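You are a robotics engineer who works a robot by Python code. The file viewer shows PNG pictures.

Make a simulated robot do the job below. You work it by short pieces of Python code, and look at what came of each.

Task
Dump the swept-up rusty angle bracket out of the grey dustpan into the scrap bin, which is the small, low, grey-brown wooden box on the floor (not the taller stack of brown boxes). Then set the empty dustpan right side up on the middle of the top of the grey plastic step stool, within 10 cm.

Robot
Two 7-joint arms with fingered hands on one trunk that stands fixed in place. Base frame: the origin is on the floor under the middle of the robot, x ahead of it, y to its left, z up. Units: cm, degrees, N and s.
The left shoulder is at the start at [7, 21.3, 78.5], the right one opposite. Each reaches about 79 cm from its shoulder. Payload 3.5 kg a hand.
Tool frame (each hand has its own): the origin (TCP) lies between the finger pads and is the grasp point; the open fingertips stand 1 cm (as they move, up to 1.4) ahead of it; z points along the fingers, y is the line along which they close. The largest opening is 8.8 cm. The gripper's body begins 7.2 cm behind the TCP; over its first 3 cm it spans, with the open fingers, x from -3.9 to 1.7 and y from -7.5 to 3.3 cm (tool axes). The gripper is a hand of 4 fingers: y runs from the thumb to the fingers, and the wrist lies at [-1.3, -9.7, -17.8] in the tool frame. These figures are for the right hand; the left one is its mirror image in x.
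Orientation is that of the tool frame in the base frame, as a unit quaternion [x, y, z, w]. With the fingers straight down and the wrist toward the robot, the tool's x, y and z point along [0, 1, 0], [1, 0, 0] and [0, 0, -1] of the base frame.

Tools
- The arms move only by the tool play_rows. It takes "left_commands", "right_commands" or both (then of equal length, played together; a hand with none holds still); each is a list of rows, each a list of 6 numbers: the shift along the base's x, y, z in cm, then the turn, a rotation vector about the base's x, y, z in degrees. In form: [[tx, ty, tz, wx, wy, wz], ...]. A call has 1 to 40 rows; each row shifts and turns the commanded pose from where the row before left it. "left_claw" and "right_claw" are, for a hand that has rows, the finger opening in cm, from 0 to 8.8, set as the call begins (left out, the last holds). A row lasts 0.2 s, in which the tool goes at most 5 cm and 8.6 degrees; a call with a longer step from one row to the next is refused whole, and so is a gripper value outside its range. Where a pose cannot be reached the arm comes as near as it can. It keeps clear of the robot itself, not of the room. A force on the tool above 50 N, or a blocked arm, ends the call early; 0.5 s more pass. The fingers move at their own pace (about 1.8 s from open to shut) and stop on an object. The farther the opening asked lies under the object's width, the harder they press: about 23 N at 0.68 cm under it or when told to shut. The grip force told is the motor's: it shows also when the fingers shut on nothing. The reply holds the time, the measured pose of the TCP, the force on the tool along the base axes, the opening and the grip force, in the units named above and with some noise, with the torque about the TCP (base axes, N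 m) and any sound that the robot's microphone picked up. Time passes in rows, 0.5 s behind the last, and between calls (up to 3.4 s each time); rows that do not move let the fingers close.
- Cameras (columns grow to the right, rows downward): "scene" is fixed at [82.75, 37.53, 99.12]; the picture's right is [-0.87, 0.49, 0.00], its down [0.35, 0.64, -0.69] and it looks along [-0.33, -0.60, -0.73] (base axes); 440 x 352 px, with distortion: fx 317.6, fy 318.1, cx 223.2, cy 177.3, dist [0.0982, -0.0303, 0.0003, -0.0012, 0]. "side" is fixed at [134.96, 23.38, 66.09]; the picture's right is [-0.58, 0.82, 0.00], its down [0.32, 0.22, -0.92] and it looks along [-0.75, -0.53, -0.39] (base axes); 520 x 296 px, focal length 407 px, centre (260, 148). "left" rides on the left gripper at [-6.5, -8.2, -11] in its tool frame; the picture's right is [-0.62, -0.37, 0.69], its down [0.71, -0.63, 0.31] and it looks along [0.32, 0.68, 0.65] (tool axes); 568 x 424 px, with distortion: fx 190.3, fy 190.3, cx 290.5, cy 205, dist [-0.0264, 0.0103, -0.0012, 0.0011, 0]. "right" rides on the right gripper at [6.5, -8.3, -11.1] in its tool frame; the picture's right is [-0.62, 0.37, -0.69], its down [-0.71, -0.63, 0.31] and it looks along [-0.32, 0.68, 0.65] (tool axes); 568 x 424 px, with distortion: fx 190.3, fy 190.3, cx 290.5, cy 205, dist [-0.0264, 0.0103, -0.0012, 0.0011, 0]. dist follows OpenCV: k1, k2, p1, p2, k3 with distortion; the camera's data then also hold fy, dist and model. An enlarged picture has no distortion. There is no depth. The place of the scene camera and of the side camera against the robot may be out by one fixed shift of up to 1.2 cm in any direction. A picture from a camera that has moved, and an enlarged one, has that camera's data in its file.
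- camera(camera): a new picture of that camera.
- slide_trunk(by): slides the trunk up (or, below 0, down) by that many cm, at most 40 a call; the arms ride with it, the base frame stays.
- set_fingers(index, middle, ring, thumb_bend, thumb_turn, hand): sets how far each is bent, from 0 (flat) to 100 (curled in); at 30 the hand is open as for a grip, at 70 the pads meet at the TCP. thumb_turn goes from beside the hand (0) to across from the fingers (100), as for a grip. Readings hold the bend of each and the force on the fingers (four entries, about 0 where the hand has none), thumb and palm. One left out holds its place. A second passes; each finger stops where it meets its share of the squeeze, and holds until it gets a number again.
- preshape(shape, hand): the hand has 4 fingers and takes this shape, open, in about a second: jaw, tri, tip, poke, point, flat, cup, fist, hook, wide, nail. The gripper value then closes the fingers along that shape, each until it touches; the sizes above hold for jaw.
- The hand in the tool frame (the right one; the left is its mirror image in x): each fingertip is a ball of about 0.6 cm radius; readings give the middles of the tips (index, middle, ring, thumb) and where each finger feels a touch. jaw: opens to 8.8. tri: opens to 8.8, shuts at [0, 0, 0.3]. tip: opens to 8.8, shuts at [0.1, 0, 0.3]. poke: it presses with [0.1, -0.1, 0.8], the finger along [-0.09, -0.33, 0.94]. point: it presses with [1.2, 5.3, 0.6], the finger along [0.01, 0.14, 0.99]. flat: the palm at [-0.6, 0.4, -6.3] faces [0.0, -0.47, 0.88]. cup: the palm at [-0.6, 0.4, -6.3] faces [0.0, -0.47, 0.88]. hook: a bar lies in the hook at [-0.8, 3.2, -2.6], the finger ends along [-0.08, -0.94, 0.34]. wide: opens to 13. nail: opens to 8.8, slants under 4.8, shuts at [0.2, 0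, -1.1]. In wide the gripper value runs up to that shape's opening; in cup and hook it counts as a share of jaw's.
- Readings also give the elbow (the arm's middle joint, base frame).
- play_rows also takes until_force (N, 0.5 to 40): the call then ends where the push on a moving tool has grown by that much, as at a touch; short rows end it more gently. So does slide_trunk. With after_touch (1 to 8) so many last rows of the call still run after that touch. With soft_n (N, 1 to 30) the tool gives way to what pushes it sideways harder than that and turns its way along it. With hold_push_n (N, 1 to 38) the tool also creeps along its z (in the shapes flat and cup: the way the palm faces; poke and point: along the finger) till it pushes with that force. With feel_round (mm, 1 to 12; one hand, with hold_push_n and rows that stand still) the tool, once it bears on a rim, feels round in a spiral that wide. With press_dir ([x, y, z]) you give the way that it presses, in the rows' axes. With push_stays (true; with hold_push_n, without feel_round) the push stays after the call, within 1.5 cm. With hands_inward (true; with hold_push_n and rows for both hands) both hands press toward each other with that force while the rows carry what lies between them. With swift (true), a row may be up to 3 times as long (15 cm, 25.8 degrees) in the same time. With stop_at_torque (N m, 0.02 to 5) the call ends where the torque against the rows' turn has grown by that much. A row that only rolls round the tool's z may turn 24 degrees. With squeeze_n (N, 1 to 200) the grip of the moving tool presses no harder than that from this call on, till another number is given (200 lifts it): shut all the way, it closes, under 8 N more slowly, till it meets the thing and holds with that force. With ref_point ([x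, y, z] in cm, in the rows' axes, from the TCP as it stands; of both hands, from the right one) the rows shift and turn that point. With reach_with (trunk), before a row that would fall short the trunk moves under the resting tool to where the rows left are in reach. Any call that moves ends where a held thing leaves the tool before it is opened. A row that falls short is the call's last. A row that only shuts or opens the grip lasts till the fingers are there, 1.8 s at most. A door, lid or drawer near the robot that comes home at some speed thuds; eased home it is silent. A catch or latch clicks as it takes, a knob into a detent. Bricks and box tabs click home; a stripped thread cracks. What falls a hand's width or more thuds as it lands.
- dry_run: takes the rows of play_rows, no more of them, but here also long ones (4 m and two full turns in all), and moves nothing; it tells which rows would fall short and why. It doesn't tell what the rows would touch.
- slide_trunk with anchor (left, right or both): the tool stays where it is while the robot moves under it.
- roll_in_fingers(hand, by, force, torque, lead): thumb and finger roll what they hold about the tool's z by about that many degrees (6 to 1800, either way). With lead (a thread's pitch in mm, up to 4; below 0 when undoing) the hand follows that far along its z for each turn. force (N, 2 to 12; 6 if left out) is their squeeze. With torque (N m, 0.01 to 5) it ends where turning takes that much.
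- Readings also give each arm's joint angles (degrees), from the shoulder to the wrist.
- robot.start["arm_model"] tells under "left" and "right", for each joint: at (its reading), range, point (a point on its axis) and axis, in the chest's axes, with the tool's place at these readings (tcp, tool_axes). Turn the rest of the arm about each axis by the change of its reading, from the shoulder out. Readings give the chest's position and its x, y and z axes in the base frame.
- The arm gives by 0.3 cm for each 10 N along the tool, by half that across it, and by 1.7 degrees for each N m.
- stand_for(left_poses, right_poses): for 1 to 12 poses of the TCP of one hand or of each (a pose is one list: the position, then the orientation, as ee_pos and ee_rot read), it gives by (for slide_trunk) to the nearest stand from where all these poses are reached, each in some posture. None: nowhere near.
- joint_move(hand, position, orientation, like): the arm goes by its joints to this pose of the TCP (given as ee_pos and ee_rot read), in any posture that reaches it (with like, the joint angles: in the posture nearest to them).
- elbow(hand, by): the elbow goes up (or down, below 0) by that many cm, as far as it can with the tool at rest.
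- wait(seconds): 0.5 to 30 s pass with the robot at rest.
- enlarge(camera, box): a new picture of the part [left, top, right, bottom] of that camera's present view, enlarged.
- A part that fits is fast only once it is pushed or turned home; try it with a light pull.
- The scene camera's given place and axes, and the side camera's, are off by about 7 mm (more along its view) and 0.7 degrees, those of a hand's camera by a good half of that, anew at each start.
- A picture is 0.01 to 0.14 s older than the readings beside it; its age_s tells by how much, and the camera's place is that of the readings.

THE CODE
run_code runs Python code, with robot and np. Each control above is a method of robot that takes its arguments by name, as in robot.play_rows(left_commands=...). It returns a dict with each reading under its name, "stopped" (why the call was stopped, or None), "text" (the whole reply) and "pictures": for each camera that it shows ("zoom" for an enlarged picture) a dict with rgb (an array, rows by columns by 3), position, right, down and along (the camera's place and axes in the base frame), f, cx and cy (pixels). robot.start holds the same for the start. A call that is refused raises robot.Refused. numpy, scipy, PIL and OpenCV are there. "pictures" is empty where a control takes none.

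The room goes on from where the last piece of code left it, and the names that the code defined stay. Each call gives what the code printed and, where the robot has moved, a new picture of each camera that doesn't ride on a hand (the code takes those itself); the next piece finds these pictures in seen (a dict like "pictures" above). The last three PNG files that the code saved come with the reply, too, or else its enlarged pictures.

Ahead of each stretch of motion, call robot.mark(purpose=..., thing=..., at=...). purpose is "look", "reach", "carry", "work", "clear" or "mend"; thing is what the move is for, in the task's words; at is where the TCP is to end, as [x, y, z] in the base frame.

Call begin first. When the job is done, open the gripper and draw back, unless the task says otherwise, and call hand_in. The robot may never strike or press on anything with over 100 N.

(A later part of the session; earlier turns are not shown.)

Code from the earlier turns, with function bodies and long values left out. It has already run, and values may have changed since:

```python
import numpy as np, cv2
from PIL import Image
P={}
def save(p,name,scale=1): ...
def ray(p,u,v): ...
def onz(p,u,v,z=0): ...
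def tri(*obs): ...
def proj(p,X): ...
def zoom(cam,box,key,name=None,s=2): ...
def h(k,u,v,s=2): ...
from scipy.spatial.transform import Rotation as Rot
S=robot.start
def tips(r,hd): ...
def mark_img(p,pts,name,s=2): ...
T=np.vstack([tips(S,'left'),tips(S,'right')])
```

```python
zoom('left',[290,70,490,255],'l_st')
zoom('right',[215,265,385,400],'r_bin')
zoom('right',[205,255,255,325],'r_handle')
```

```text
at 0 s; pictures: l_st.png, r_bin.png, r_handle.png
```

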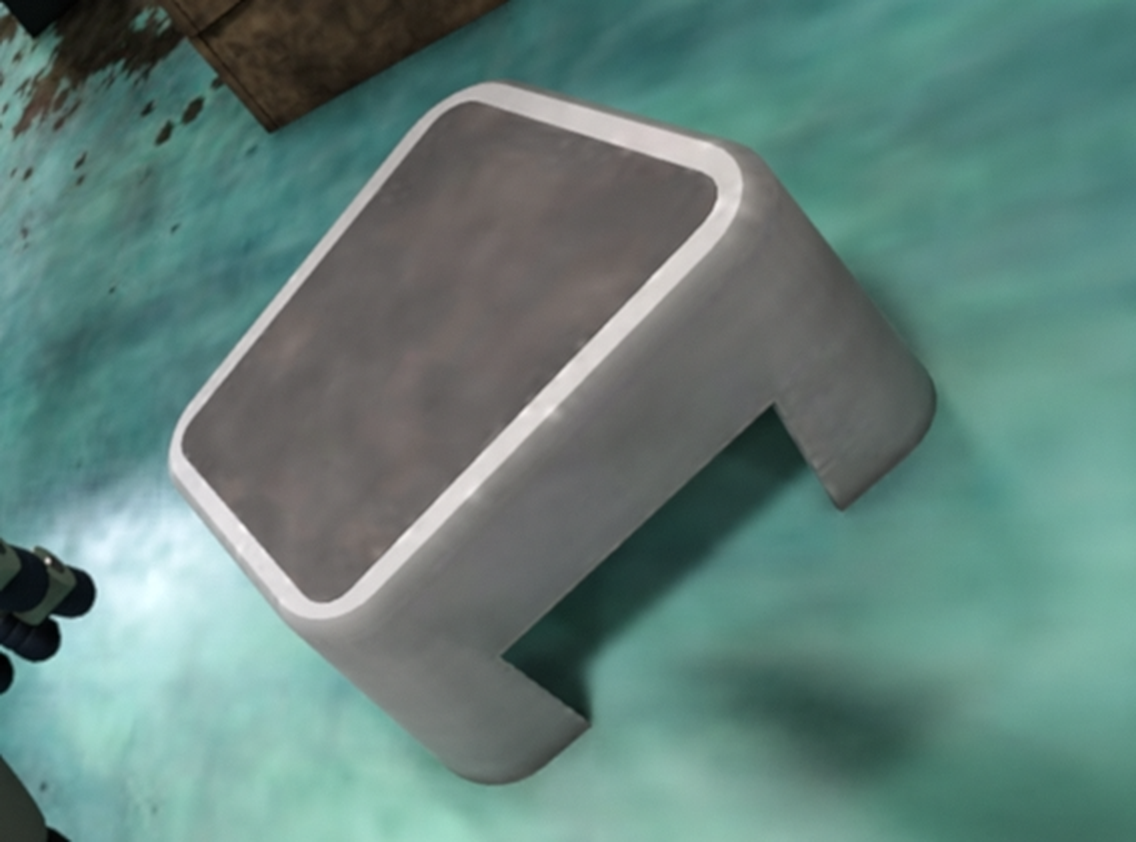

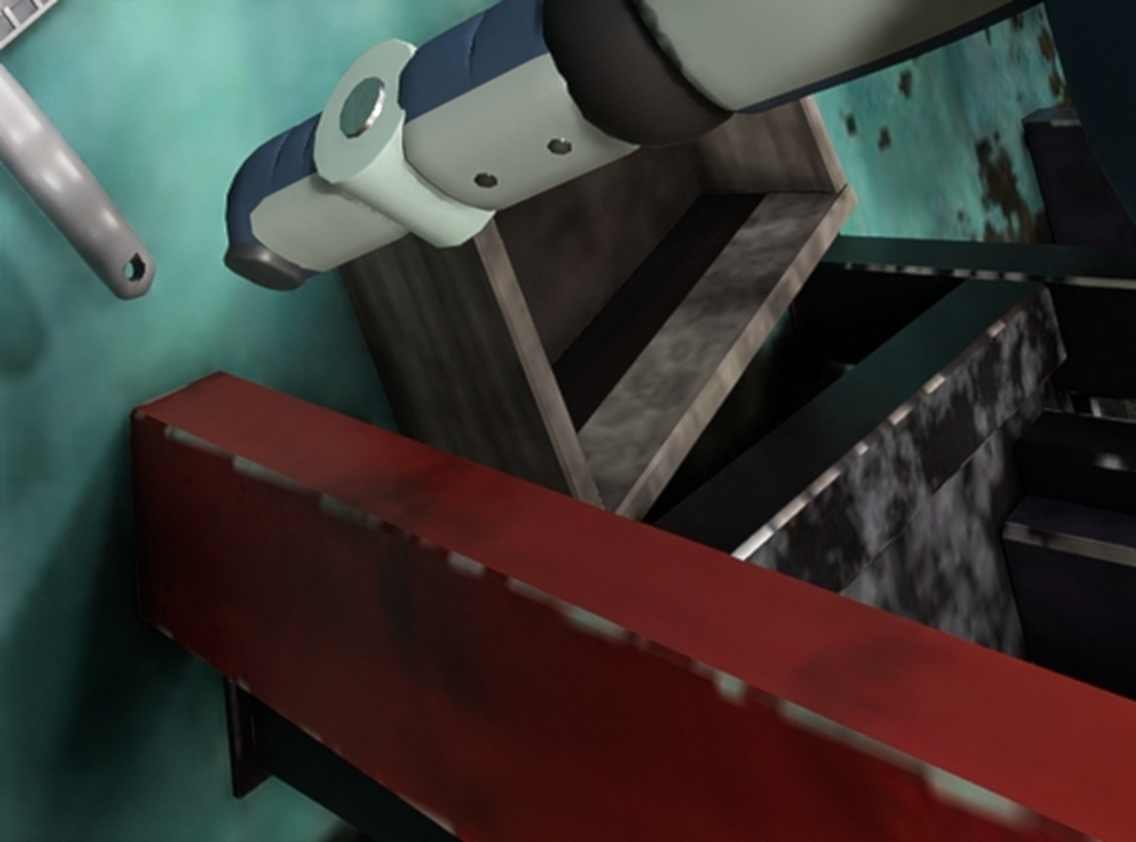

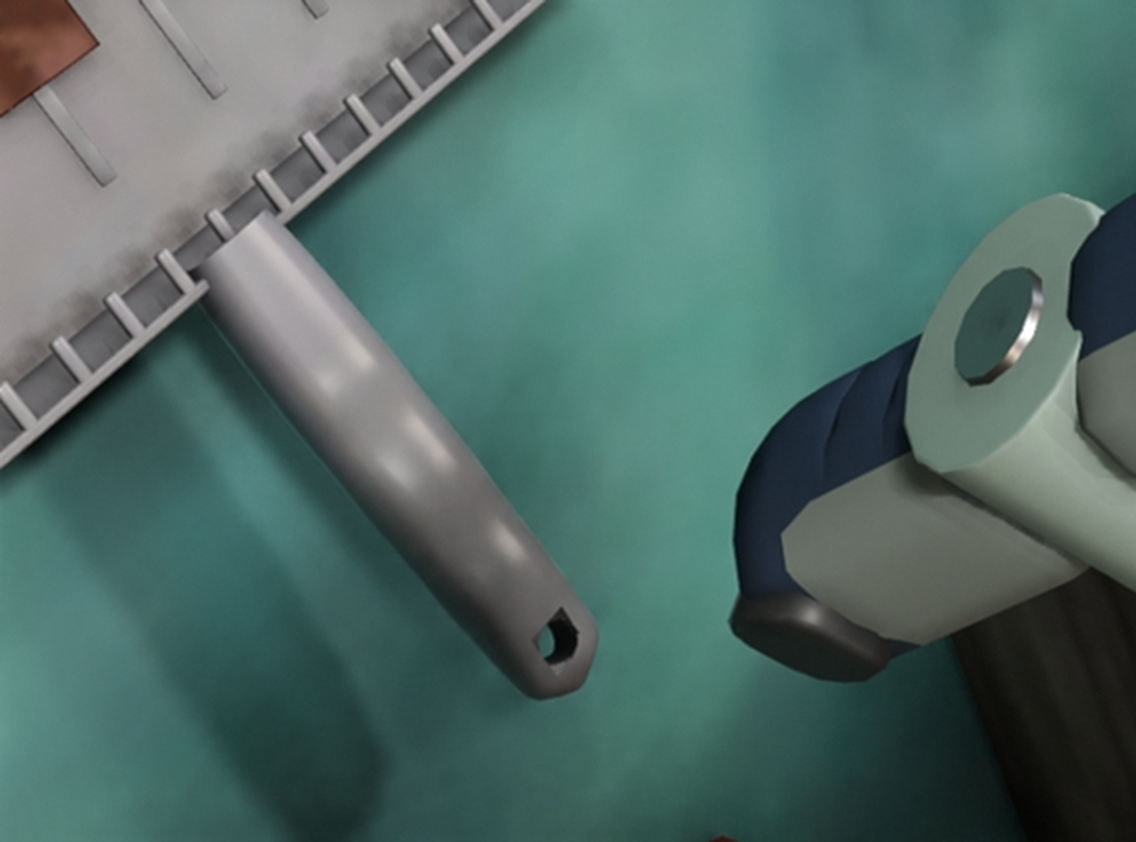

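```python
from scipy.optimize import least_squares
def camof(k): return {'sc':'scene','si':'side','r':'right','l':'left'}[k.split('_')[0]]
# name: (observations, z or None)
OBS={
'hole':([('r_pan',926,735,2),('sc_pan',155,53,1),('si_pan',53,62,1),('sc_bin',725,448,2),('si_bin',970,296,2)],None),
'root':([('r_pan',765,533,2),('sc_pan',182,123,1),('si_pan',153,119,1)],None),
'backR':([('r_pan',483,783,2),('si_pan',257,76,1)],None),
'backF':([('r_pan',964,372,2),('sc_pan',80,145,1),('sc_bin',587,615,2)],None),
'lipR':([('r_pan',79,325,2),('sc_pan',349,268,1),('si_pan',465,224,1),('si_st',789,141,2)],0.1),
'lipF':([('r_pan',686,53,2),('sc_pan',131,318,1),('sc_st',677,133,2),('left0',1062,405,2)],0.1),
'brF':([('r_pan',659,313,2),('sc_pan',199,183,1),('si_pan',237,154,1),('sc_lh',86,519,2)],None),
'brR':([('r_pan',592,353,2),('sc_pan',227,179,1),('si_pan',267,144,1),('sc_lh',169,508,2)],None),
'b1':([('sc_bin',63,341,2),('si_bin',172,310,2)],None),
'b2':([('sc_bin',531,337,2),('si_bin',738,205,2)],None),
'b3':([('sc_bin',543,163,2),('si_bin',629,96,2)],None),
'b4':([('sc_bin',116,164,2),('si_bin',112,177,2),('r_bin',857,200,2)],None),
'b1f':([('sc_bin',103,488,2),('si_bin',205,532,2)],0),
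'b2f':([('sc_bin',541,485,2),('si_bin',749,412,2)],0),
'post1':([('sc_bin',661,428,2),('si_bin',845,343,2),('r_bin',220,372,2)],None),
'post2':([('sc_bin',727,438,2),('si_bin',924,338,2),('r_bin',133,411,2)],None),
'st1':([('r_st',279,490,2),('l_st',590,724,2)],0),
'st2':([('r_st',507,725,2),('l_st',842,511,2)],0),
'st3':([('r_st',360,346,2),('l_st',500,656,2)],None),
'st4':([('r_st',604,618,2),('l_st',774,402,2)],None),
'st5':([('sc_st',593,496,2),('si_st',889,533,2)],None),
}
KNOWN=[(T[2],'sc_lh',311,606),(T[3],'sc_lh',675,349),(T[4],'sc_rh',289,538),(T[7],'sc_rh',595,431),
(T[0],'si_h',737,493),(T[1],'si_h',779,505),(T[2],'si_h',828,499),(T[4],'si_h',150,301),(T[5],'si_h',120,304),(T[6],'si_h',93,294),(T[7],'si_h',243,273)]
P['l_0']=P['left0']
for n in OBS: OBS[n]=([(('l_0' if o[0]=='left0' else o[0]),)+o[1:] for o in OBS[n][0]],OBS[n][1])
cams=['scene','side','right','left']
def corr(p,c):
    R=Rot.from_rotvec(np.radians(c[3:]))
    q=dict(p); q['position']=p['position']+c[:3]
    for a in ['right','down','along']: q[a]=R.apply(p[a])
    return q
names=list(OBS)
X0=np.array([tri(*[h(*o) for o in OBS[n][0]])[0] for n in names])
def res(x,verbose=False):
    C=x[:24].reshape(4,6); sh=x[24:27]; X=x[27:].reshape(-1,3); out=[]
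    for i in range(4):
        if i<2: out+=list((C[i,:3]-sh)/0.45)+list(C[i,3:]/0.42)
        else: out+=list(C[i,:3]/0.25)+list(C[i,3:]/0.27)
    out+=list(sh/0.55)
    def e(Xp,k,u,v,s,sig):
        p=corr(P[k],C[cams.index(camof(k))]); o,d=ray(p,(u+.5)/s-.5,(v+.5)/s-.5)
        w=Xp-o; r=w-d*(w@d); 
        if verbose: print(k,round(np.linalg.norm(r),2),end='; ')
        return list(r/sig)
    for n,Xp in zip(names,X):
        if verbose: print('\n',n,Xp.round(2),end=' ')
        for o in OBS[n][0]: out+=e(Xp,*o,0.12 if not n.startswith('post') else 0.3)
        if OBS[n][1] is not None: out.append((Xp[2]-OBS[n][1])/0.1)
    if verbose: print()
    for Xp,k,u,v in KNOWN: out+=e(Xp,k,u,v,2,0.2)
    return np.array(out)
sol=least_squares(res,np.r_[np.zeros(27),X0.ravel()],loss='soft_l1')
res(sol.x,True); CC=sol.x[:24].reshape(4,6); print('\n',CC.round(2))
PT=dict(zip(names,sol.x[27:].reshape(-1,3)))
def cp(k): return corr(P[k],CC[cams.index(camof(k))])
def hc(k,u,v,s=2): return (cp(k),(u+0.5)/s-0.5,(v+0.5)/s-0.5)
```

```text
hole [ 29.66 -56.19   5.85] r_pan 0.03; sc_pan 0.03; si_pan 0.03; sc_bin 0.03; si_bin 0.06; 
 root [ 32.33 -44.75   5.04] r_pan 0.04; sc_pan 0.18; si_pan 0.14; 
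 backR [ 20.4  -42.34   4.7 ] r_pan 0.02; si_pan 0.02; 
 backF [ 44.   -47.9    4.64] r_pan 0.02; sc_pan 0.05; sc_bin 0.07; 
 lipR [ 25.29 -21.42   0.08] r_pan 0.06; sc_pan 0.09; si_pan 0.04; si_st 0.04; 
 lipF [ 48.85 -26.98   0.1 ] r_pan 0.04; sc_pan 0.07; sc_st 0.11; l_0 0.08; 
 brF [ 36.1  -34.83   6.53] r_pan 0.07; sc_pan 0.11; si_pan 0.0; sc_lh 0.06; 
 brR [ 33.23 -34.03   6.4 ] r_pan 0.05; sc_pan 0.04; si_pan 0.04; sc_lh 0.02; 
 b1 [ 65.48 -78.93  12.68] sc_bin 0.01; si_bin 0.01; 
 b2 [ 39.14 -64.83  12.66] sc_bin 0.03; si_bin 0.03; 
 b3 [ 29.98 -81.75  12.75] sc_bin 0.02; si_bin 0.02; 
 b4 [ 56.2  -96.32  12.72] sc_bin 0.05; si_bin 0.05; r_bin 0.01; 
 b1f [ 6.548e+01 -7.896e+01  1.000e-02] sc_bin 0.02; si_bin 0.02; 
 b2f [ 3.922e+01 -6.477e+01  1.000e-02] sc_bin 0.02; si_bin 0.04; 
 post1 [ 29.38 -65.81   0.2 ] sc_bin 0.01; si_bin 0.01; r_bin 0.02; 
 post2 [ 26.03 -62.5    0.25] sc_bin 0.12; si_bin 0.13; r_bin 0.1; 
 st1 [ 6.213e+01 -4.720e+00  2.000e-02] r_st 0.07; l_st 0.06; 
 st2 [ 6.221e+01 -2.280e+01 -1.000e-02] r_st 0.03; l_st 0.04; 
 st3 [63.49 -4.85 12.35] r_st 0.01; l_st 0.01; 
 st4 [ 63.9  -22.58  12.01] r_st 0.06; l_st 0.06; 
 st5 [71.12  2.83 11.1 ] sc_st 0.02; si_st 0.02; 
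sc_lh 0.11; sc_lh 0.15; sc_rh 0.07; sc_rh 0.08; si_h 0.02; si_h 0.05; si_h 0.1; si_h 0.08; si_h 0.07; si_h 0.18; si_h 0.12; 
 [[-0.07 -0.52  0.56  0.25 -0.35  0.28]
 [-0.7  -0.96 -0.2  -0.15  0.12 -0.21]
 [-0.09  0.22 -0.02  0.03  0.25  0.1 ]
 [-0.06 -0.26  0.3  -0.36  0.02 -0.12]]
at 0 s; pictures: none, as the robot has not moved
```

```python
np.set_printoptions(suppress=True,precision=2)
# stool pad corners (approx, rounded)
c1=tri(hc('sc_st',455,65),hc('si_st',385,77),hc('r_st',778,551),hc('l_st',712,180))
c2=tri(hc('sc_st',209,163),hc('si_st',122,241),hc('r_st',896,465),hc('l_st',465,101))
c3=tri(hc('sc_st',330,475),hc('si_st',655,464),hc('r_st',628,96),hc('l_st',181,445))
c4=tri(hc('sc_st',607,340),hc('si_st',857,236),hc('r_st',429,114),hc('l_st',322,602))
for c in (c1,c2,c3,c4): print(c)
print('centre',np.mean([c[0] for c in (c1,c2,c3,c4)],0))
# handle outline
for uv in [(200,270),(265,212),(275,405),(360,322),(350,497),(438,410),(440,595),(525,520),(520,685),(597,625),(575,692)]:
    print(uv,onz(*hc('r_handle',*uv),4.8))
# rack shelf edge
print('shelf',tri(hc('sc_bin',600,88),hc('si_bin',706,-5)))
zoom('scene',[80,0,270,150],'sc_rack'); zoom('side',[30,0,280,200],'si_rack'); zoom('side',[238,156,290,186],'si_hd')
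```

```text
(array([ 67.63, -25.88,  22.43]), [0.15, 0.59, 0.56, 0.36])
(array([ 85.25, -26.28,  21.86]), [0.21, 0.16, 0.1, 0.21])
(array([85.03, -1.06, 22.03]), [0.38, 0.2, 0.31, 0.33])
(array([67.58, -1.18, 22.24]), [0.03, 0.11, 0.22, 0.18])
centre [ 76.37 -13.6   22.14]
(200, 270) [ 31.37 -44.62   4.8 ]
(265, 212) [ 33.05 -44.96   4.8 ]
(275, 405) [ 30.17 -47.82   4.8 ]
(360, 322) [ 32.48 -48.28   4.8 ]
(350, 497) [ 29.63 -50.48   4.8 ]
(438, 410) [ 32.03 -51.04   4.8 ]
(440, 595) [ 29.14 -53.57   4.8 ]
(525, 520) [ 31.34 -54.36   4.8 ]
(520, 685) [ 28.66 -56.43   4.8 ]
(597, 625) [ 30.52 -57.35   4.8 ]
(575, 692) [ 29.18 -57.73   4.8 ]
shelf (array([ 26.77, -78.27,  19.28]), [0.4, 0.4])
at 0 s; pictures: sc_rack.png, si_rack.png, si_hd.png
```

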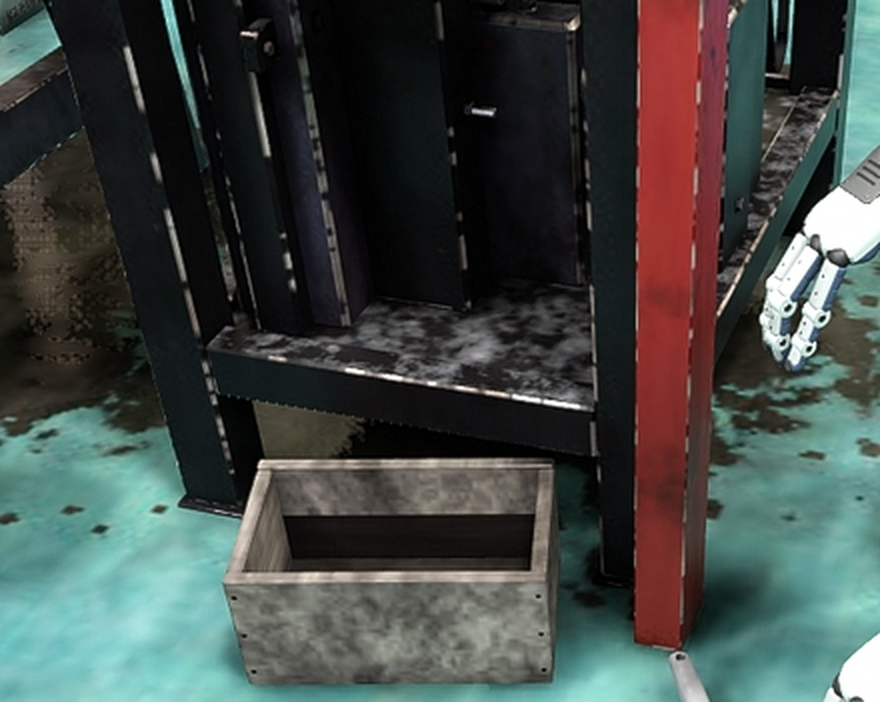

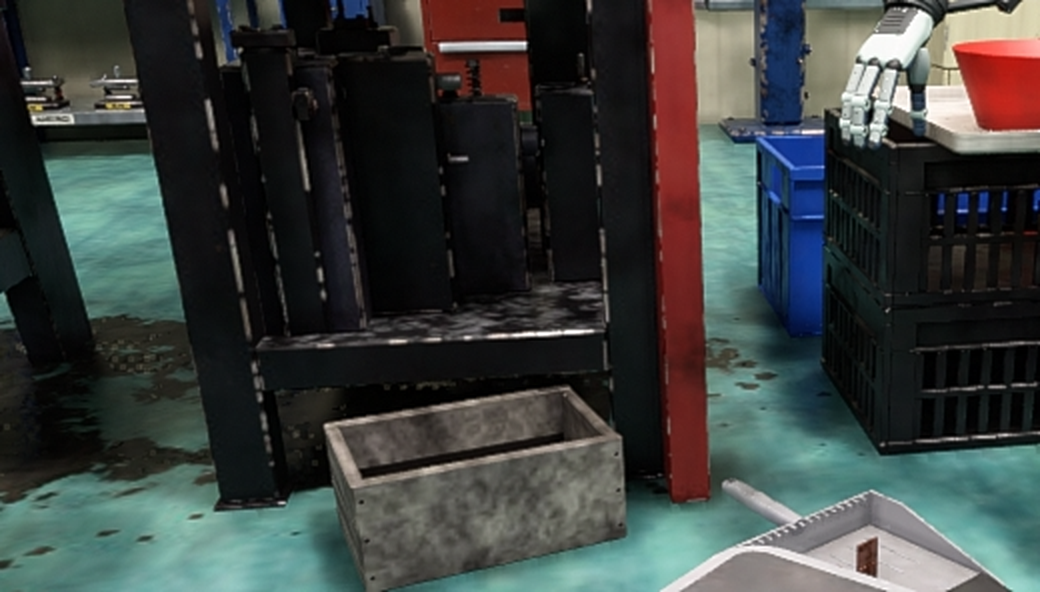

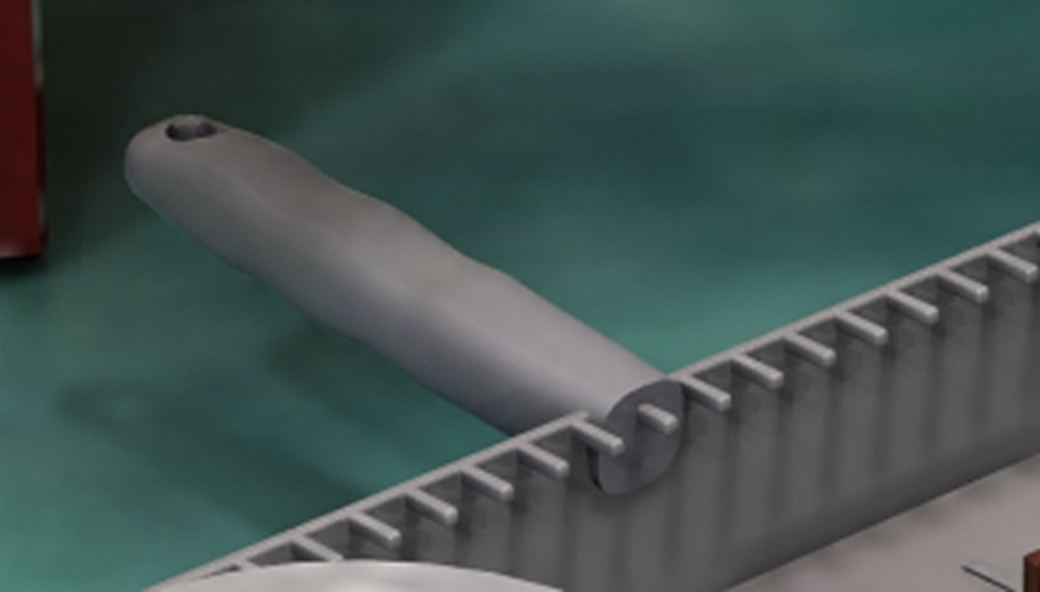

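```python
print('shelf near',tri(hc('sc_rack',594,407),hc('si_rack',605,331)))
print('shelf far',tri(hc('sc_rack',208,349),hc('si_rack',257,346)))
print('block1',tri(hc('sc_rack',352,325),hc('si_rack',365,328)))
print('block2',tri(hc('sc_rack',470,308),hc('si_rack',452,308)))
print('block3',tri(hc('sc_rack',585,287),hc('si_rack',528,290)))
print('knob',tri(hc('sc_rack',480,111),hc('si_rack',457,158)))
print('upright foot', onz(*hc('sc_rack',600,582)),onz(*hc('sc_rack',180,503)),onz(*hc('sc_rack',242,515)))
print('post3',onz(*hc('sc_bin',759,378)),onz(*hc('r_bin',140,612)))
print('crate',onz(*hc('si_rack',880,452)),onz(*hc('si_rack',824,366)),onz(*hc('si_rack',1036,443)))
# post verticality
pp=[[29.38,-65.81,z] for z in (0,20,40,60)]+[[26.03,-62.5,z] for z in (0,20,40,60)]
mark_img(cp('sc_rack'),pp,'m1.png'); mark_img(cp('si_rack'),pp,'m2.png')
# handle axis
hd=np.array([PT['lipR'][:2]+PT['lipF'][:2]-PT['backR'][:2]-PT['backF'][:2]])[0]/2; print(hd,np.linalg.norm(hd),np.degrees(np.arctan2(hd[1],hd[0])))
u=np.r_[hd/np.linalg.norm(hd),0]; n=np.array([-u[1],u[0],0]); B0=(PT['backR']+PT['backF'])/2; B0[2]=0; print(B0)
def onplane(p,uu,vv,o,n):
    a,d=ray(p,uu,vv); return a+d*((o-a)@n)/(d@n)
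for uv in [(635,435),(665,379),(610,492),(500,270),(400,207),(280,145),(450,392),(340,335),(220,255),(125,165),(190,128)]:
    X=onplane(*hc('si_hd',*uv),B0,n); print(uv,'s',round((X-B0)@u,2),'z',round(X[2],2))
zoom('scene',[280,60,440,290],'sc_base')
```

```text
shelf near (array([ 27.1 , -77.86,  20.12]), [0.05, 0.05])
shelf far (array([  56.83, -106.37,   20.6 ]), [0.25, 0.25])
block1 (array([  41.44, -106.51,   18.94]), [0.16, 0.16])
block2 (array([  29.08, -103.8 ,   19.01]), [0.27, 0.27])
block3 (array([  15.87, -102.63,   18.64]), [0.35, 0.35])
knob (array([  25.8 , -103.75,   38.92]), [0.08, 0.08])
upright foot [ 27.92 -76.5    0.  ] [  62.87 -112.14    0.  ] [  57.46 -106.54    0.  ]
post3 [ 20.54 -67.41   0.  ] [ 20.25 -67.98   0.  ]
crate [ -0.12 -52.89   0.  ] [-26.27 -78.79   0.  ] [-15.47 -36.44   0.  ]
[ 4.87 20.92] 21.47933241083291 76.89997638809936
[ 32.2  -45.12   0.  ]
(635, 435) s 0.29 z 4.11
(665, 379) s 1.01 z 5.44
(610, 492) s -0.32 z 2.79
(500, 270) s -3.12 z 6.0
(400, 207) s -5.71 z 6.3
(280, 145) s -8.9 z 6.39
(450, 392) s -4.41 z 3.18
(340, 335) s -7.32 z 3.23
(220, 255) s -10.58 z 3.64
(125, 165) s -13.22 z 4.51
(190, 128) s -11.37 z 5.88
at 0 s; pictures: m1.png, m2.png, sc_base.png
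```

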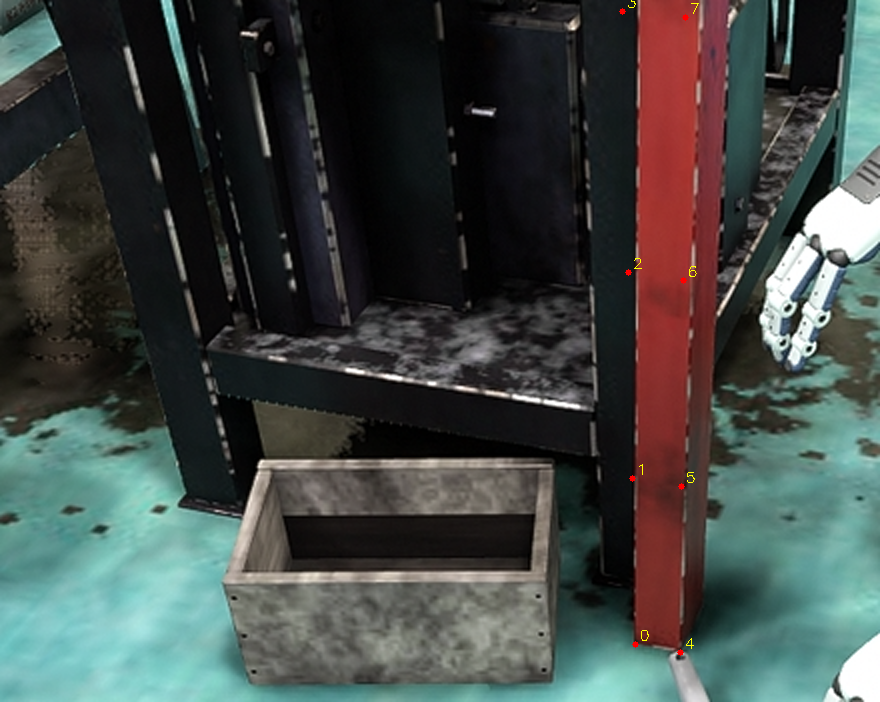

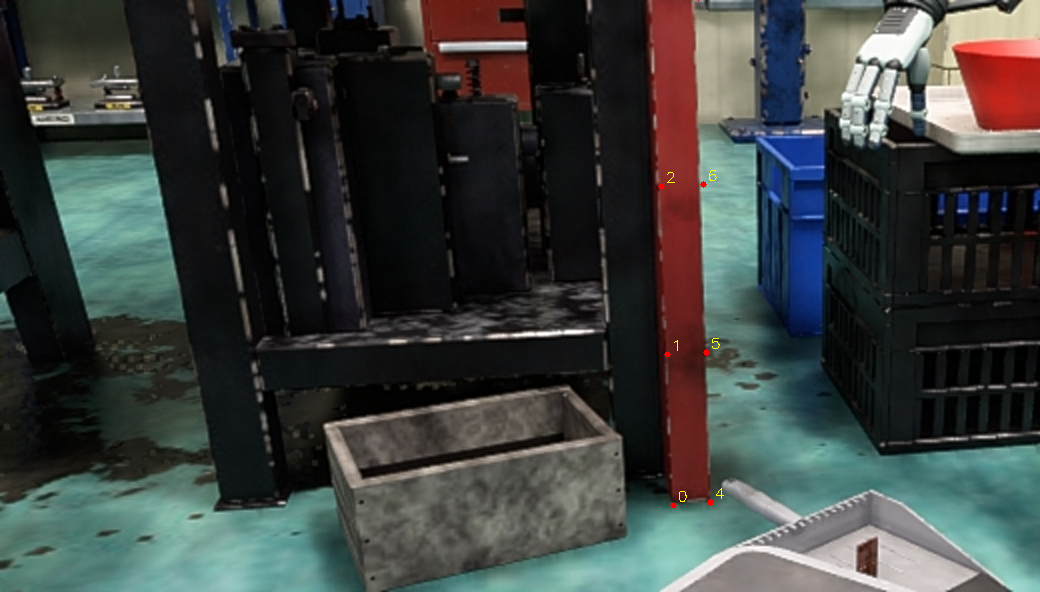

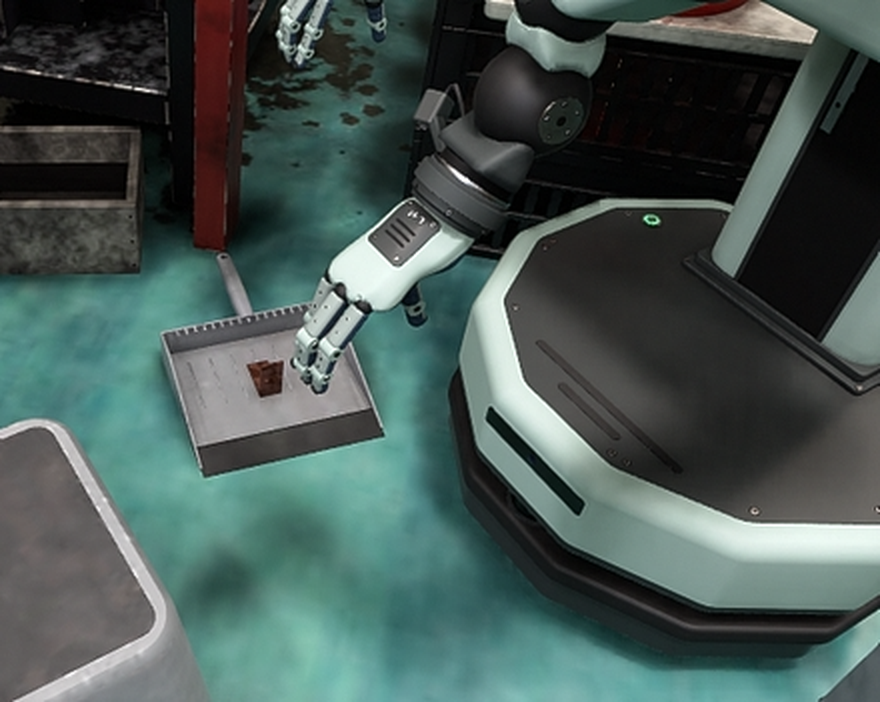

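```python
Rr=Rot.from_quat(S['right_ee_rot']); pr=np.array(S['right_ee_pos'])
def tool(X): return Rr.inv().apply(X-pr).round(2)
for nme,a,b in [('iMCP',(400,268),(189,137)),('mMCP',(342,232),(149,132)),('iPIP',(356,422),(181,228)),('iDIP',(323,499),(167,277)),('mPIP',(268,396),(133,219)),('mDIP',(257,483),(129,279)),('tIP',(606,386),(256,240)),('tMCP',(575,305),(239,186)),('tbase',(570,170),(243,103)),('screw',(473,109),(196,65))]:
    X,e=tri(hc('sc_rh',*a),hc('si_h',*b)); print(nme,tool(X),e)
zoom('side',[340,80,520,230],'si_base')
zoom('right',[280,150,500,330],'r_hand')
zoom('scene',[235,0,345,88],'sc_arm')
```

```text
iMCP [ 1.04  2.58 -6.82] [0.11, 0.11]
mMCP [-0.81  3.07 -7.03] [0.06, 0.06]
iPIP [ 1.3   3.65 -3.04] [0.01, 0.01]
iDIP [ 1.01  4.27 -0.92] [0.01, 0.01]
mPIP [-0.21  5.35 -3.5 ] [0.03, 0.03]
mDIP [-0.42  5.32 -0.9 ] [0.06, 0.06]
tIP [ 0.77 -4.64 -1.56] [0.0, 0.0]
tMCP [ 0.47 -3.44 -4.08] [0.12, 0.12]
tbase [ 0.93 -2.47 -8.  ] [0.02, 0.02]
screw [-0.23 -0.1  -9.7 ] [0.12, 0.12]
at 0 s; pictures: si_base.png, r_hand.png, sc_arm.png
```

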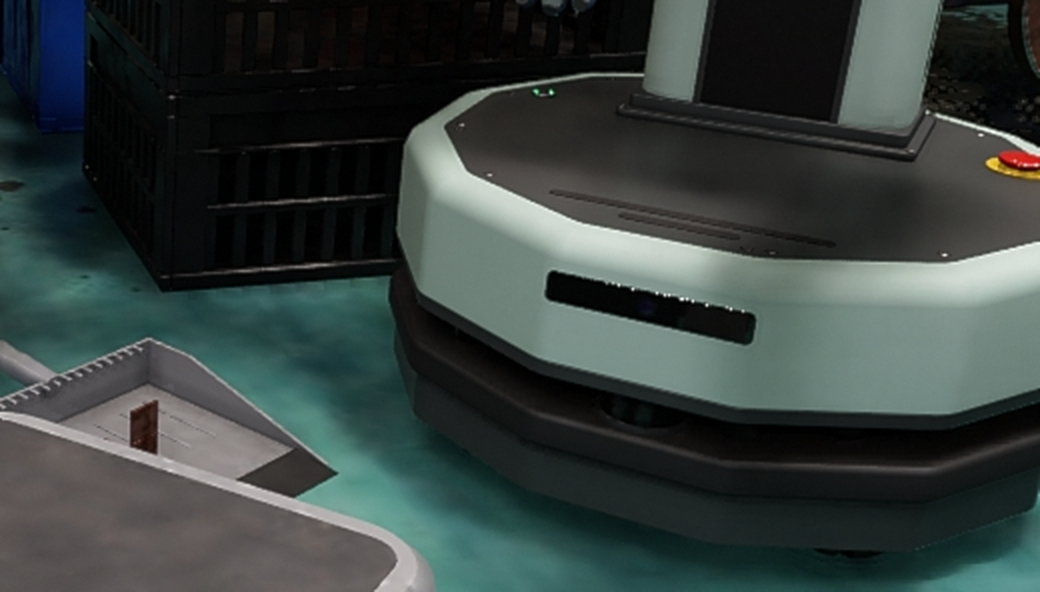

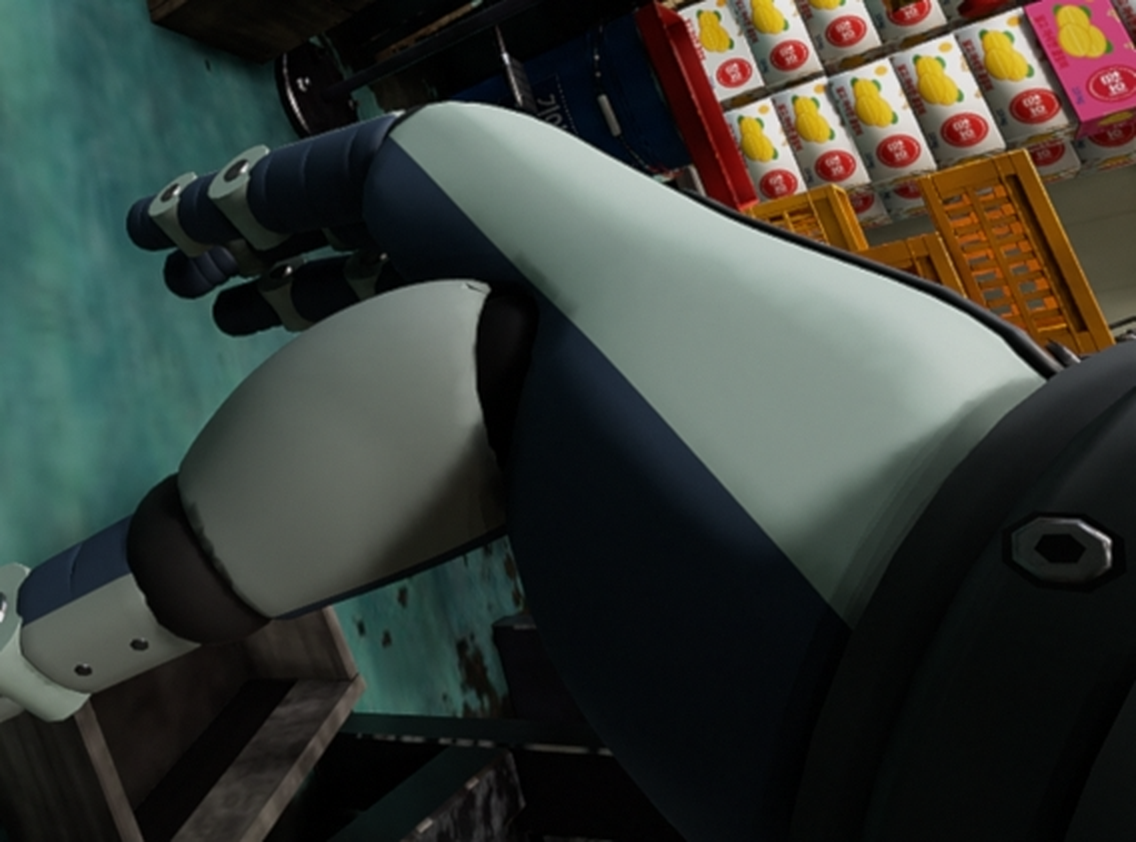

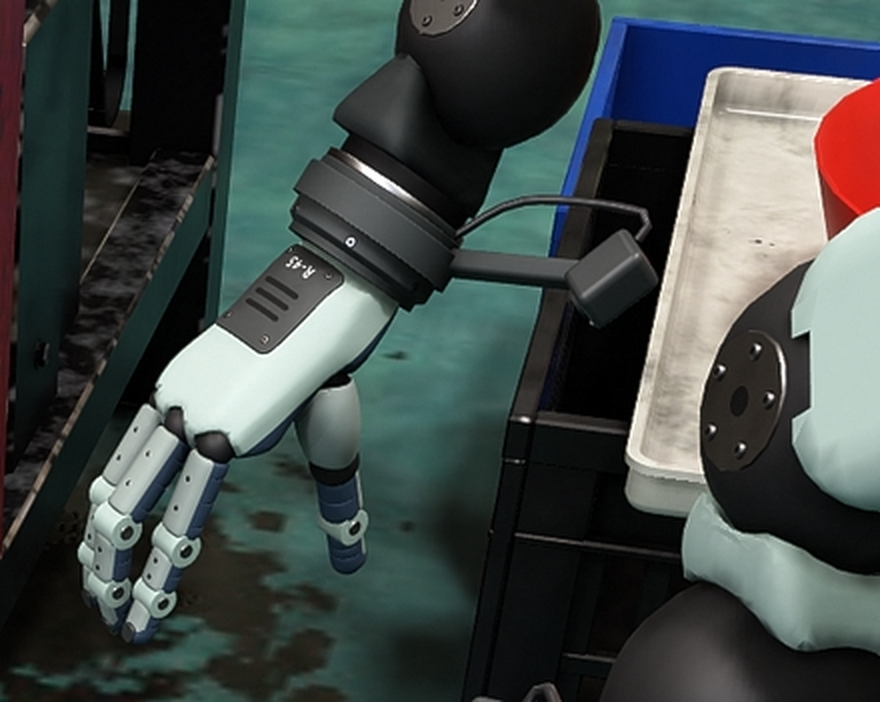

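```python
print(tri(hc('sc_base',651,219),hc('si_base',543,92)),tri(hc('sc_base',516,308),hc('si_base',489,175)),tri(hc('sc_base',755,510),hc('si_base',944,255)),tri(hc('sc_base',490,408),hc('si_base',550,272)),tri(hc('sc_base',584,502),hc('si_base',755,316)))
import os; print(os.cpu_count())
src='''
import numpy as np
from scipy.spatial.transform import Rotation as Rot
from scipy.optimize import least_squares
AM=%r
CH=np.array(%r); CHA=np.array(%r).T
pts=np.array(AM['point']); axs=np.array(AM['axis']); axs/=np.linalg.norm(axs,axis=1)[:,None]
q0=np.array(AM['at']); rng=np.array(AM['range']); tcp0=np.array(AM['tcp']); R0=Rot.from_matrix(np.array(AM['tool_axes']).T).as_matrix()
KK=[np.array([[0,-a[2],a[1]],[a[2],0,-a[0]],[-a[1],a[0],0]]) for a in axs]; K2=[k@k for k in KK]; I3=np.eye(3)
def fk(q,zc):
    R=CHA.copy(); t=np.array([CH[0],CH[1],zc]); J=np.zeros((7,3))
    d=np.radians(q-q0); s=np.sin(d); c=1-np.cos(d)
    for i in range(7):
        J[i]=R@pts[i]+t
        R=R@(I3+s[i]*KK[i]+c[i]*K2[i]); t=J[i]-R@pts[i]
    return R@tcp0+t, R@R0, J
def rx(a): a=np.radians(a);c,s=np.cos(a),np.sin(a);return np.array([[1,0,0],[0,c,-s],[0,s,c]])
def ry(a): a=np.radians(a);c,s=np.cos(a),np.sin(a);return np.array([[c,0,s],[0,1,0],[-s,0,c]])
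def rz(a): a=np.radians(a);c,s=np.cos(a),np.sin(a);return np.array([[c,-s,0],[s,c,0],[0,0,1]])
def box(p1,p2,depth,z0,z1):
    p1=np.array(p1,float);p2=np.array(p2,float);e=p2-p1;L=np.linalg.norm(e);e/=L;n=np.array([e[1],-e[0]])
    c=(p1+p2)/2+n*depth/2
    return np.r_[c,(z0+z1)/2],np.array([[e[0],e[1],0],[n[0],n[1],0],[0,0,1]]),np.array([L/2,depth/2,(z1-z0)/2])
BOX={'post':box([26.0,-62.4],[29.4,-65.7],8,0,150),'upr':box([22.5,-71.5],[27.9,-76.7],8,0,150),'shelf':box([27.1,-77.9],[57,-106.5],40,0,20.5),
'crate':box([-25,-27],[0,-52.9],40,0,48),'stool':box([62.5,3.5],[90,3.5],34,0,22.3),'bin':box([39.2,-64.8],[65.5,-78.95],19.4,0,12.7)}
def sd(X,b):
    q=np.abs((X-b[0])@b[1].T)-b[2]
    return np.linalg.norm(np.maximum(q,0),axis=1)+np.minimum(q.max(1),0)
def sdbase(X):
    q=np.stack([np.hypot(X[:,0]+3,X[:,1])-29,X[:,2]-23],1)
    return np.linalg.norm(np.maximum(q,0),axis=1)+np.minimum(q.max(1),0)
HS=np.array([[-1.3,-9.7,-17.8,4.0],[-1.3,-5.2,-12,3.6],[-1,-2,-9,2.6],[-2.4,1.5,-7.3,1.6],[0.4,1.5,-7.3,1.6],[6.5,-8.9,-11.8,2.2],[3.5,-7.5,-12,1.2],[-0.9,5,-3.5,1],[-2.6,4.2,-3.2,.9],[1,4,-3,.9],[0,-3.6,-4.5,1.1],[0,-4.7,-1.5,.9],[0,-5,0.1,.7],[-2.3,5,0,.7],[.5,4.9,.2,.7]])
def spheres(p,R,J):
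    t=np.linspace(0,1,5)[:,None]
    A=np.vstack([J[1]+(J[3]-J[1])*t[1:],J[3]+(J[4]-J[3])*t[1:],(J[4]+J[5])/2,p+HS[:,:3]@R.T])
    r=np.r_[[6,6,5.5,5.5],[5,4.5,4.2,4.2],3.8,HS[:,3]]
    return A,r
PANP=np.array([[x,y,z] for y in (-12.1,-6,0,6,12.1) for x,z in ((0,0),(0,4.7),(7,0),(14,0),(21.5,0))]+[[x,y,z] for y in (-12.1,12.1) for x,z in ((5,4.7),(13,2.7))]+[[-13,0,5],[-7,0,4.6]],float)
def armclear(p,R,J):
    A,r=spheres(p,R,J); d={k:sd(A,b)-r for k,b in BOX.items()}; d['base']=sdbase(A)-r; d['floor']=A[:,2]-r
    return d
def panclear(pp,Rp):
    X=pp+PANP@Rp.T; d={k:sd(X,b) for k,b in BOX.items()}; d['base']=sdbase(X); return d
def grip(opt,psi,phi,s=-4.5,c=(-0.5,0,-1.0)):
    # tool pose in the pan frame; phi>0 lowers the wrist on the thumb side
    Rb=np.diag([1.,-1,-1]) if opt=='A' else np.diag([-1.,1,-1])
    R=rx(-phi if opt=='A' else phi)@ry(-psi)@Rb
    return np.array([s,0,4.1-0.07*s])-R@np.array(c),R
def rerr(Ra,Rb):
    M=Ra@Rb.T; v=np.array([M[2,1]-M[1,2],M[0,2]-M[2,0],M[1,0]-M[0,1]])/2; s=np.linalg.norm(v)
    return v/(s+1e-12)*np.degrees(np.arctan2(s,(np.trace(M)-1)/2))
def cost(q,zc,p,R,m=2.5,w=0.7):
    pf,Rf,J=fk(q,zc); d=armclear(pf,Rf,J)
    return np.r_[pf-p,rerr(Rf,R)*0.3,w*np.concatenate([np.minimum(v-(m if k!='floor' else 0),0) for k,v in d.items()])]
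lo=rng[:,0]+4; hi=rng[:,1]-4; lo[3]=10
def ik(p,R,zc=None,n=6,seed=0,qi=None,m=2.5):
    g=np.random.default_rng(seed); out=[]
    for i in range(n):
        x0=np.r_[g.uniform([20,0,-100,15,-50,-80,-150],[110,80,100,90,50,80,150]),47]
        if qi is not None and i==0: x0[:7]=np.clip(qi,lo+.01,hi-.01)
        f=(lambda x:cost(x[:7],x[7],p,R,m)) if zc is None else (lambda x:np.r_[cost(x[:7],zc,p,R,m),x[7]-zc])
        s=least_squares(f,x0,bounds=(np.r_[lo,43.9],np.r_[hi,90]),max_nfev=50,x_scale=10)
        out.append((np.sqrt(2*s.cost),s.x))
    out.sort(key=lambda a:a[0]); return out
B0=np.array([32.2,-45.12,0]); HD0=76.9
BC=np.array([47.7,-80.45]); BL=np.array([0.881,-0.473]); BS=np.array([-0.473,-0.881])
'''%(S['arm_model']['right'],list(S['chest position']),[list(a) for a in S['chest axes']])
src=src.replace('np.float64','')
open('mdl.py','w').write(src)
import sys,importlib; sys.path.insert(0,'.')
import mdl; importlib.reload(mdl)
print(mdl.fk(mdl.q0,78.57)[:2])
import time
t=time.time()
for opt in 'AB':
  for psi in (0,25,45):
    for phi in (-20,0,20):
        gp,gR=mdl.grip(opt,psi,phi); Rp=mdl.rz(76.9)
        o=mdl.ik(mdl.B0+Rp@gp,Rp@gR,n=3)
        print(opt,psi,phi,round(o[0][0],2),o[0][1].round(0))
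print(time.time()-t)
```

```text
(array([ -7.34, -18.4 ,  24.99]), [0.03, 0.03]) (array([ 16.47, -14.78,  24.59]), [0.1, 0.1]) (array([15.23, 16.32, 24.77]), [0.04, 0.04]) (array([26.16, -6.57, 21.74]), [0.07, 0.07]) (array([26.01,  7.01, 21.81]), [0.02, 0.02])
2
(array([ 27.11, -37.08,  48.  ]), array([[-0.,  1.,  0.],
       [ 1.,  0.,  0.],
       [ 0.,  0., -1.]]))
A 0 -20 0.0 [ 65.  88.  70.  96.  29.  11. -73.  49.]
A 0 0 0.0 [ 30.   8. -58.  48.   8.  51.  76.  68.]
A 0 20 0.0 [ 31.  14. -29.  45.  25.  66.  64.  66.]
A 25 -20 0.14 [ 59.  81.  58.  77.   3. -21. -57.  52.]
A 25 0 0.0 [ 29.  18. -62.  42.  -2.  74.  87.  64.]
A 25 20 0.0 [ 31.  19. -41.  48.  17.  89.  83.  60.]
A 45 -20 1.5 [ 29.  20. -85.  49. -26.  95. 103.  56.]
A 45 0 0.0 [ 41.  75.  45.  60. -63. -26. -25.  47.]
A 45 20 0.0 [ 14.  73.  73.  54. -80. -22. -32.  44.]
B 0 -20 0.0 [  77.   11.  -66.   79.  -70.   -9. -168.   47.]
B 0 0 0.0 [  30.   31. -141.   27.   61.  111.   29.   53.]
B 0 20 0.0 [  73.   37.   -9.   31.  -40.  -99. -167.   45.]
B 25 -20 0.0 [  21.   30. -120.   31.   51.   98.   -9.   57.]
B 25 0 0.82 [  75.   50.   -4.   37.  -66.  -82. -167.   45.]
B 25 20 2.17 [  65.   49.   21.   25.  -47. -111. -168.   44.]
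B 45 -20 0.68 [  30.   37. -123.   16.    9.  103.  -61.   54.]
B 45 0 2.11 [  37.   39. -137.   10.   -0.  111.  -56.   51.]
B 45 20 4.98 [  62.   56.   36.   31.  -51. -111. -168.   44.]
5.711319446563721
at 0 s; pictures: none, as the robot has not moved
```

```python
add='''
def panpose(hd,al,th,E,ye):
    Rp=rz(hd+al)@ry(th)@rz(-al)
    return E-Rp@np.array([21.5,ye,0]),Rp
def pourfit(g,al,thmax=60,n=3,seed=0,th0=20,target=7.0,hd0=None):
    gp,gR=g; rg=np.random.default_rng(seed); out=[]
    ye=float(np.clip(13.8*np.tan(np.radians(al)),-10,10))
    def f(x):
        hd,a,b,zc,z0,z1=x[14:]; r=[]
        dv=np.array([np.cos(np.radians(hd+al)),np.sin(np.radians(hd+al))])
        Exy=BC+a*BL+b*BS-1.5*dv
        for q,th,z in ((x[:7],th0,z0),(x[7:14],thmax,z1)):
            pp,Rp=panpose(hd,al,th,np.r_[Exy,z],ye)
            r.append(3*cost(q,zc,pp+Rp@gp,Rp@gR))
            r.append(2*np.concatenate([np.minimum(v-(1.5 if k=='bin' else 2.5),0) for k,v in panclear(pp,Rp).items()]))
        r.append([0.5*max(0,target-(13.5-abs(a))),0.5*max(0,target-(8.2-abs(b))),0.05*(z0-15),0.05*(z1-15)])
        r.append(0.002*(x[:7]-x[7:14]))
        return np.concatenate(r)
    for i in range(n):
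        q=rg.uniform([40,20,-100,15,-50,-80,-150],[100,70,100,40,50,80,150])
        x0=np.r_[q,q,rg.uniform(-130,-50) if hd0 is None else hd0,-3,-2,46,16,16]
        s=least_squares(f,x0,bounds=(np.r_[lo,lo,-200,-12,-7,43.9,11,11],np.r_[hi,hi,30,12,7,70,22,22]),max_nfev=45,x_scale=10)
        out.append((np.sqrt(2*s.cost),s.x))
    out.sort(key=lambda a:a[0]); return out
'''
src=src.replace("np.hypot(X[:,0]+3,X[:,1])-29,X[:,2]-23","np.hypot(X[:,0],X[:,1])-28.5,X[:,2]-25")
open('mdl.py','w').write(src+add); importlib.reload(mdl)
t=time.time()
for opt,psi,phi in [('A',0,0),('A',25,0),('A',45,0),('A',45,-20),('A',25,-20),('B',0,0),('B',25,0),('B',25,-20),('B',45,-20)]:
    for al in (-40,0,40):
        o=mdl.pourfit(mdl.grip(opt,psi,phi),al,n=2)
        x=o[0][1]; print(opt,psi,phi,al,'cost',round(o[0][0],2),'hd,a,b,zc,z0,z1',x[14:].round(1),x[7:14].round(0))
print(time.time()-t)
```

```text
Traceback (most recent call last):
  File "code12", line 28, in <module>
    open('mdl.py','w').write(src+add); importlib.reload(mdl)
                                       ~~~~~~~~~~~~~~~~^^^^^
ImportError: module mdl not in sys.modules
at 0 s; pictures: none, as the robot has not moved
```

```python
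import types
def loadm(code):
    m=types.ModuleType('mdl'); exec(code,m.__dict__); return m
mdl=loadm(src+add)
t=time.time()
for opt,psi,phi in [('A',0,0),('A',25,0),('A',45,0),('A',45,-20),('A',25,-20),('B',0,0),('B',25,0),('B',25,-20),('B',45,-20)]:
    for al in (-40,0,40):
        o=mdl.pourfit(mdl.grip(opt,psi,phi),al,n=2)
        x=o[0][1]; print(opt,psi,phi,al,'cost',round(o[0][0],2),'hd,a,b,zc,z0,z1',x[14:].round(1),x[7:14].round(0))
print(time.time()-t)
```

```text
A 0 0 -40 cost 2.38 hd,a,b,zc,z0,z1 [-94.  -10.   -4.1  58.9  20.9  15.4] [ 100.   59.   13.   19.   13. -111.  105.]
A 0 0 0 cost 23.25 hd,a,b,zc,z0,z1 [-115.6  -12.    -7.    58.    22.    14.2] [ 101.   61.   22.   27.    1. -111.  145.]
A 0 0 40 cost 22.61 hd,a,b,zc,z0,z1 [-69.7 -11.6  -7.   56.   14.7  20.3] [  92.   12.  -72.   49.   -0. -111.   67.]
A 25 0 -40 cost 0.13 hd,a,b,zc,z0,z1 [-80.2  -6.4  -1.2  62.1  15.1  15.4] [103.  53.  -3.  22.  32. -96.  87.]
A 25 0 0 cost 13.08 hd,a,b,zc,z0,z1 [-84.7 -10.8  -7.   63.3  14.2  16.5] [  97.   43.  -18.   23.    0. -111.  114.]
A 25 0 40 cost 16.16 hd,a,b,zc,z0,z1 [-76.8  -9.9  -7.   60.   14.7  20.3] [  93.   16.  -61.   38.    0. -111.   92.]
A 45 0 -40 cost 0.15 hd,a,b,zc,z0,z1 [-75.2  -4.9   0.1  67.   15.2  15.4] [105.  54.  13.  32.  60. -62.  73.]
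A 45 0 0 cost 4.11 hd,a,b,zc,z0,z1 [-69.7  -6.5  -7.   59.4  14.2  18. ] [  96.   39.  -33.   11.   -0. -111.  107.]
A 45 0 40 cost 11.5 hd,a,b,zc,z0,z1 [-73.9  -3.4  -7.   53.5  14.7  18.4] [  92.   21.  -68.   17.    0. -111.   97.]
A 45 -20 -40 cost 0.14 hd,a,b,zc,z0,z1 [-84.8  -4.1   0.6  63.9  15.2  15.4] [108.  62.  33.  29.  66. -57.  85.]
A 45 -20 0 cost 4.19 hd,a,b,zc,z0,z1 [-70.3  -6.5  -7.   59.1  14.3  16.4] [  98.   45.  -18.   11.   -0. -111.  122.]
A 45 -20 40 cost 11.84 hd,a,b,zc,z0,z1 [-73.6  -3.5  -7.   59.8  14.7  20.1] [  94.   26.  -51.   17.   -0. -111.  117.]
A 25 -20 -40 cost 0.13 hd,a,b,zc,z0,z1 [-89.7  -5.4  -0.3  59.2  15.2  15.4] [103.  59.  18.  16.  53. -92.  85.]
A 25 -20 0 cost 9.34 hd,a,b,zc,z0,z1 [-93.6 -10.2  -7.   62.   14.2  16.7] [  99.   53.    5.   19.    0. -111.  138.]
A 25 -20 40 cost 15.66 hd,a,b,zc,z0,z1 [-70.1  -5.4  -7.   63.2  14.7  20.4] [  95.   27.  -45.   25.   -0. -111.  107.]
B 0 0 -40 cost 0.67 hd,a,b,zc,z0,z1 [-107.9    1.9   -2.4   43.9   16.5   15.6] [ 89.  35. -93.  47.  -9.  87. 124.]
B 0 0 0 cost 1.08 hd,a,b,zc,z0,z1 [-142.9   -4.9   -3.2   47.2   14.2   16.4] [  86.   40. -112.   40.  -30.   78.  149.]
B 0 0 40 cost 3.79 hd,a,b,zc,z0,z1 [-168.2  -12.    -5.9   53.5   15.9   15.4] [ 98.  59.  35.  10.   4. -67.  28.]
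B 25 0 -40 cost 0.09 hd,a,b,zc,z0,z1 [-96.4   5.4  -1.2  55.9  15.   15.4] [ 80.  38. -88.  39. -24.  75.  89.]
B 25 0 0 cost 0.1 hd,a,b,zc,z0,z1 [-130.4   -5.3   -1.2   62.8   15.    15. ] [  73.   46. -106.   22.  -32.   66.  122.]
B 25 0 40 cost 9.34 hd,a,b,zc,z0,z1 [-99.4  -7.   -7.   61.5  14.7  18.7] [ 98.  48.  12.  11.  -0. -96. -36.]
B 25 -20 -40 cost 0.09 hd,a,b,zc,z0,z1 [-97.2   0.6  -1.2  53.2  15.   15.4] [  81.   43. -115.   34.  -41.   90.   84.]
B 25 -20 0 cost 1.88 hd,a,b,zc,z0,z1 [-128.1   -9.    -3.9   55.8   14.2   16.3] [  82.   51. -133.   17.  -19.   93.  138.]
B 25 -20 40 cost 12.09 hd,a,b,zc,z0,z1 [-121.3  -12.    -7.    59.6   14.7   17.8] [  98.   49.   15.   11.   -0. -102.  -23.]
B 45 -20 -40 cost 0.1 hd,a,b,zc,z0,z1 [-91.5   5.7   1.2  55.8  15.   15.4] [  77.   43. -112.   32.  -19.   76.   89.]
B 45 -20 0 cost 0.29 hd,a,b,zc,z0,z1 [-125.6   -6.9   -1.4   58.    14.6   15.4] [ 99.  58.  22.  11.   1. -71. -36.]
B 45 -20 40 cost 8.19 hd,a,b,zc,z0,z1 [-122.3  -12.    -7.    62.4   14.7   19. ] [ 98.  43.   3.  11.  -0. -96. -34.]
73.05736327171326
at 0 s; pictures: none, as the robot has not moved
```

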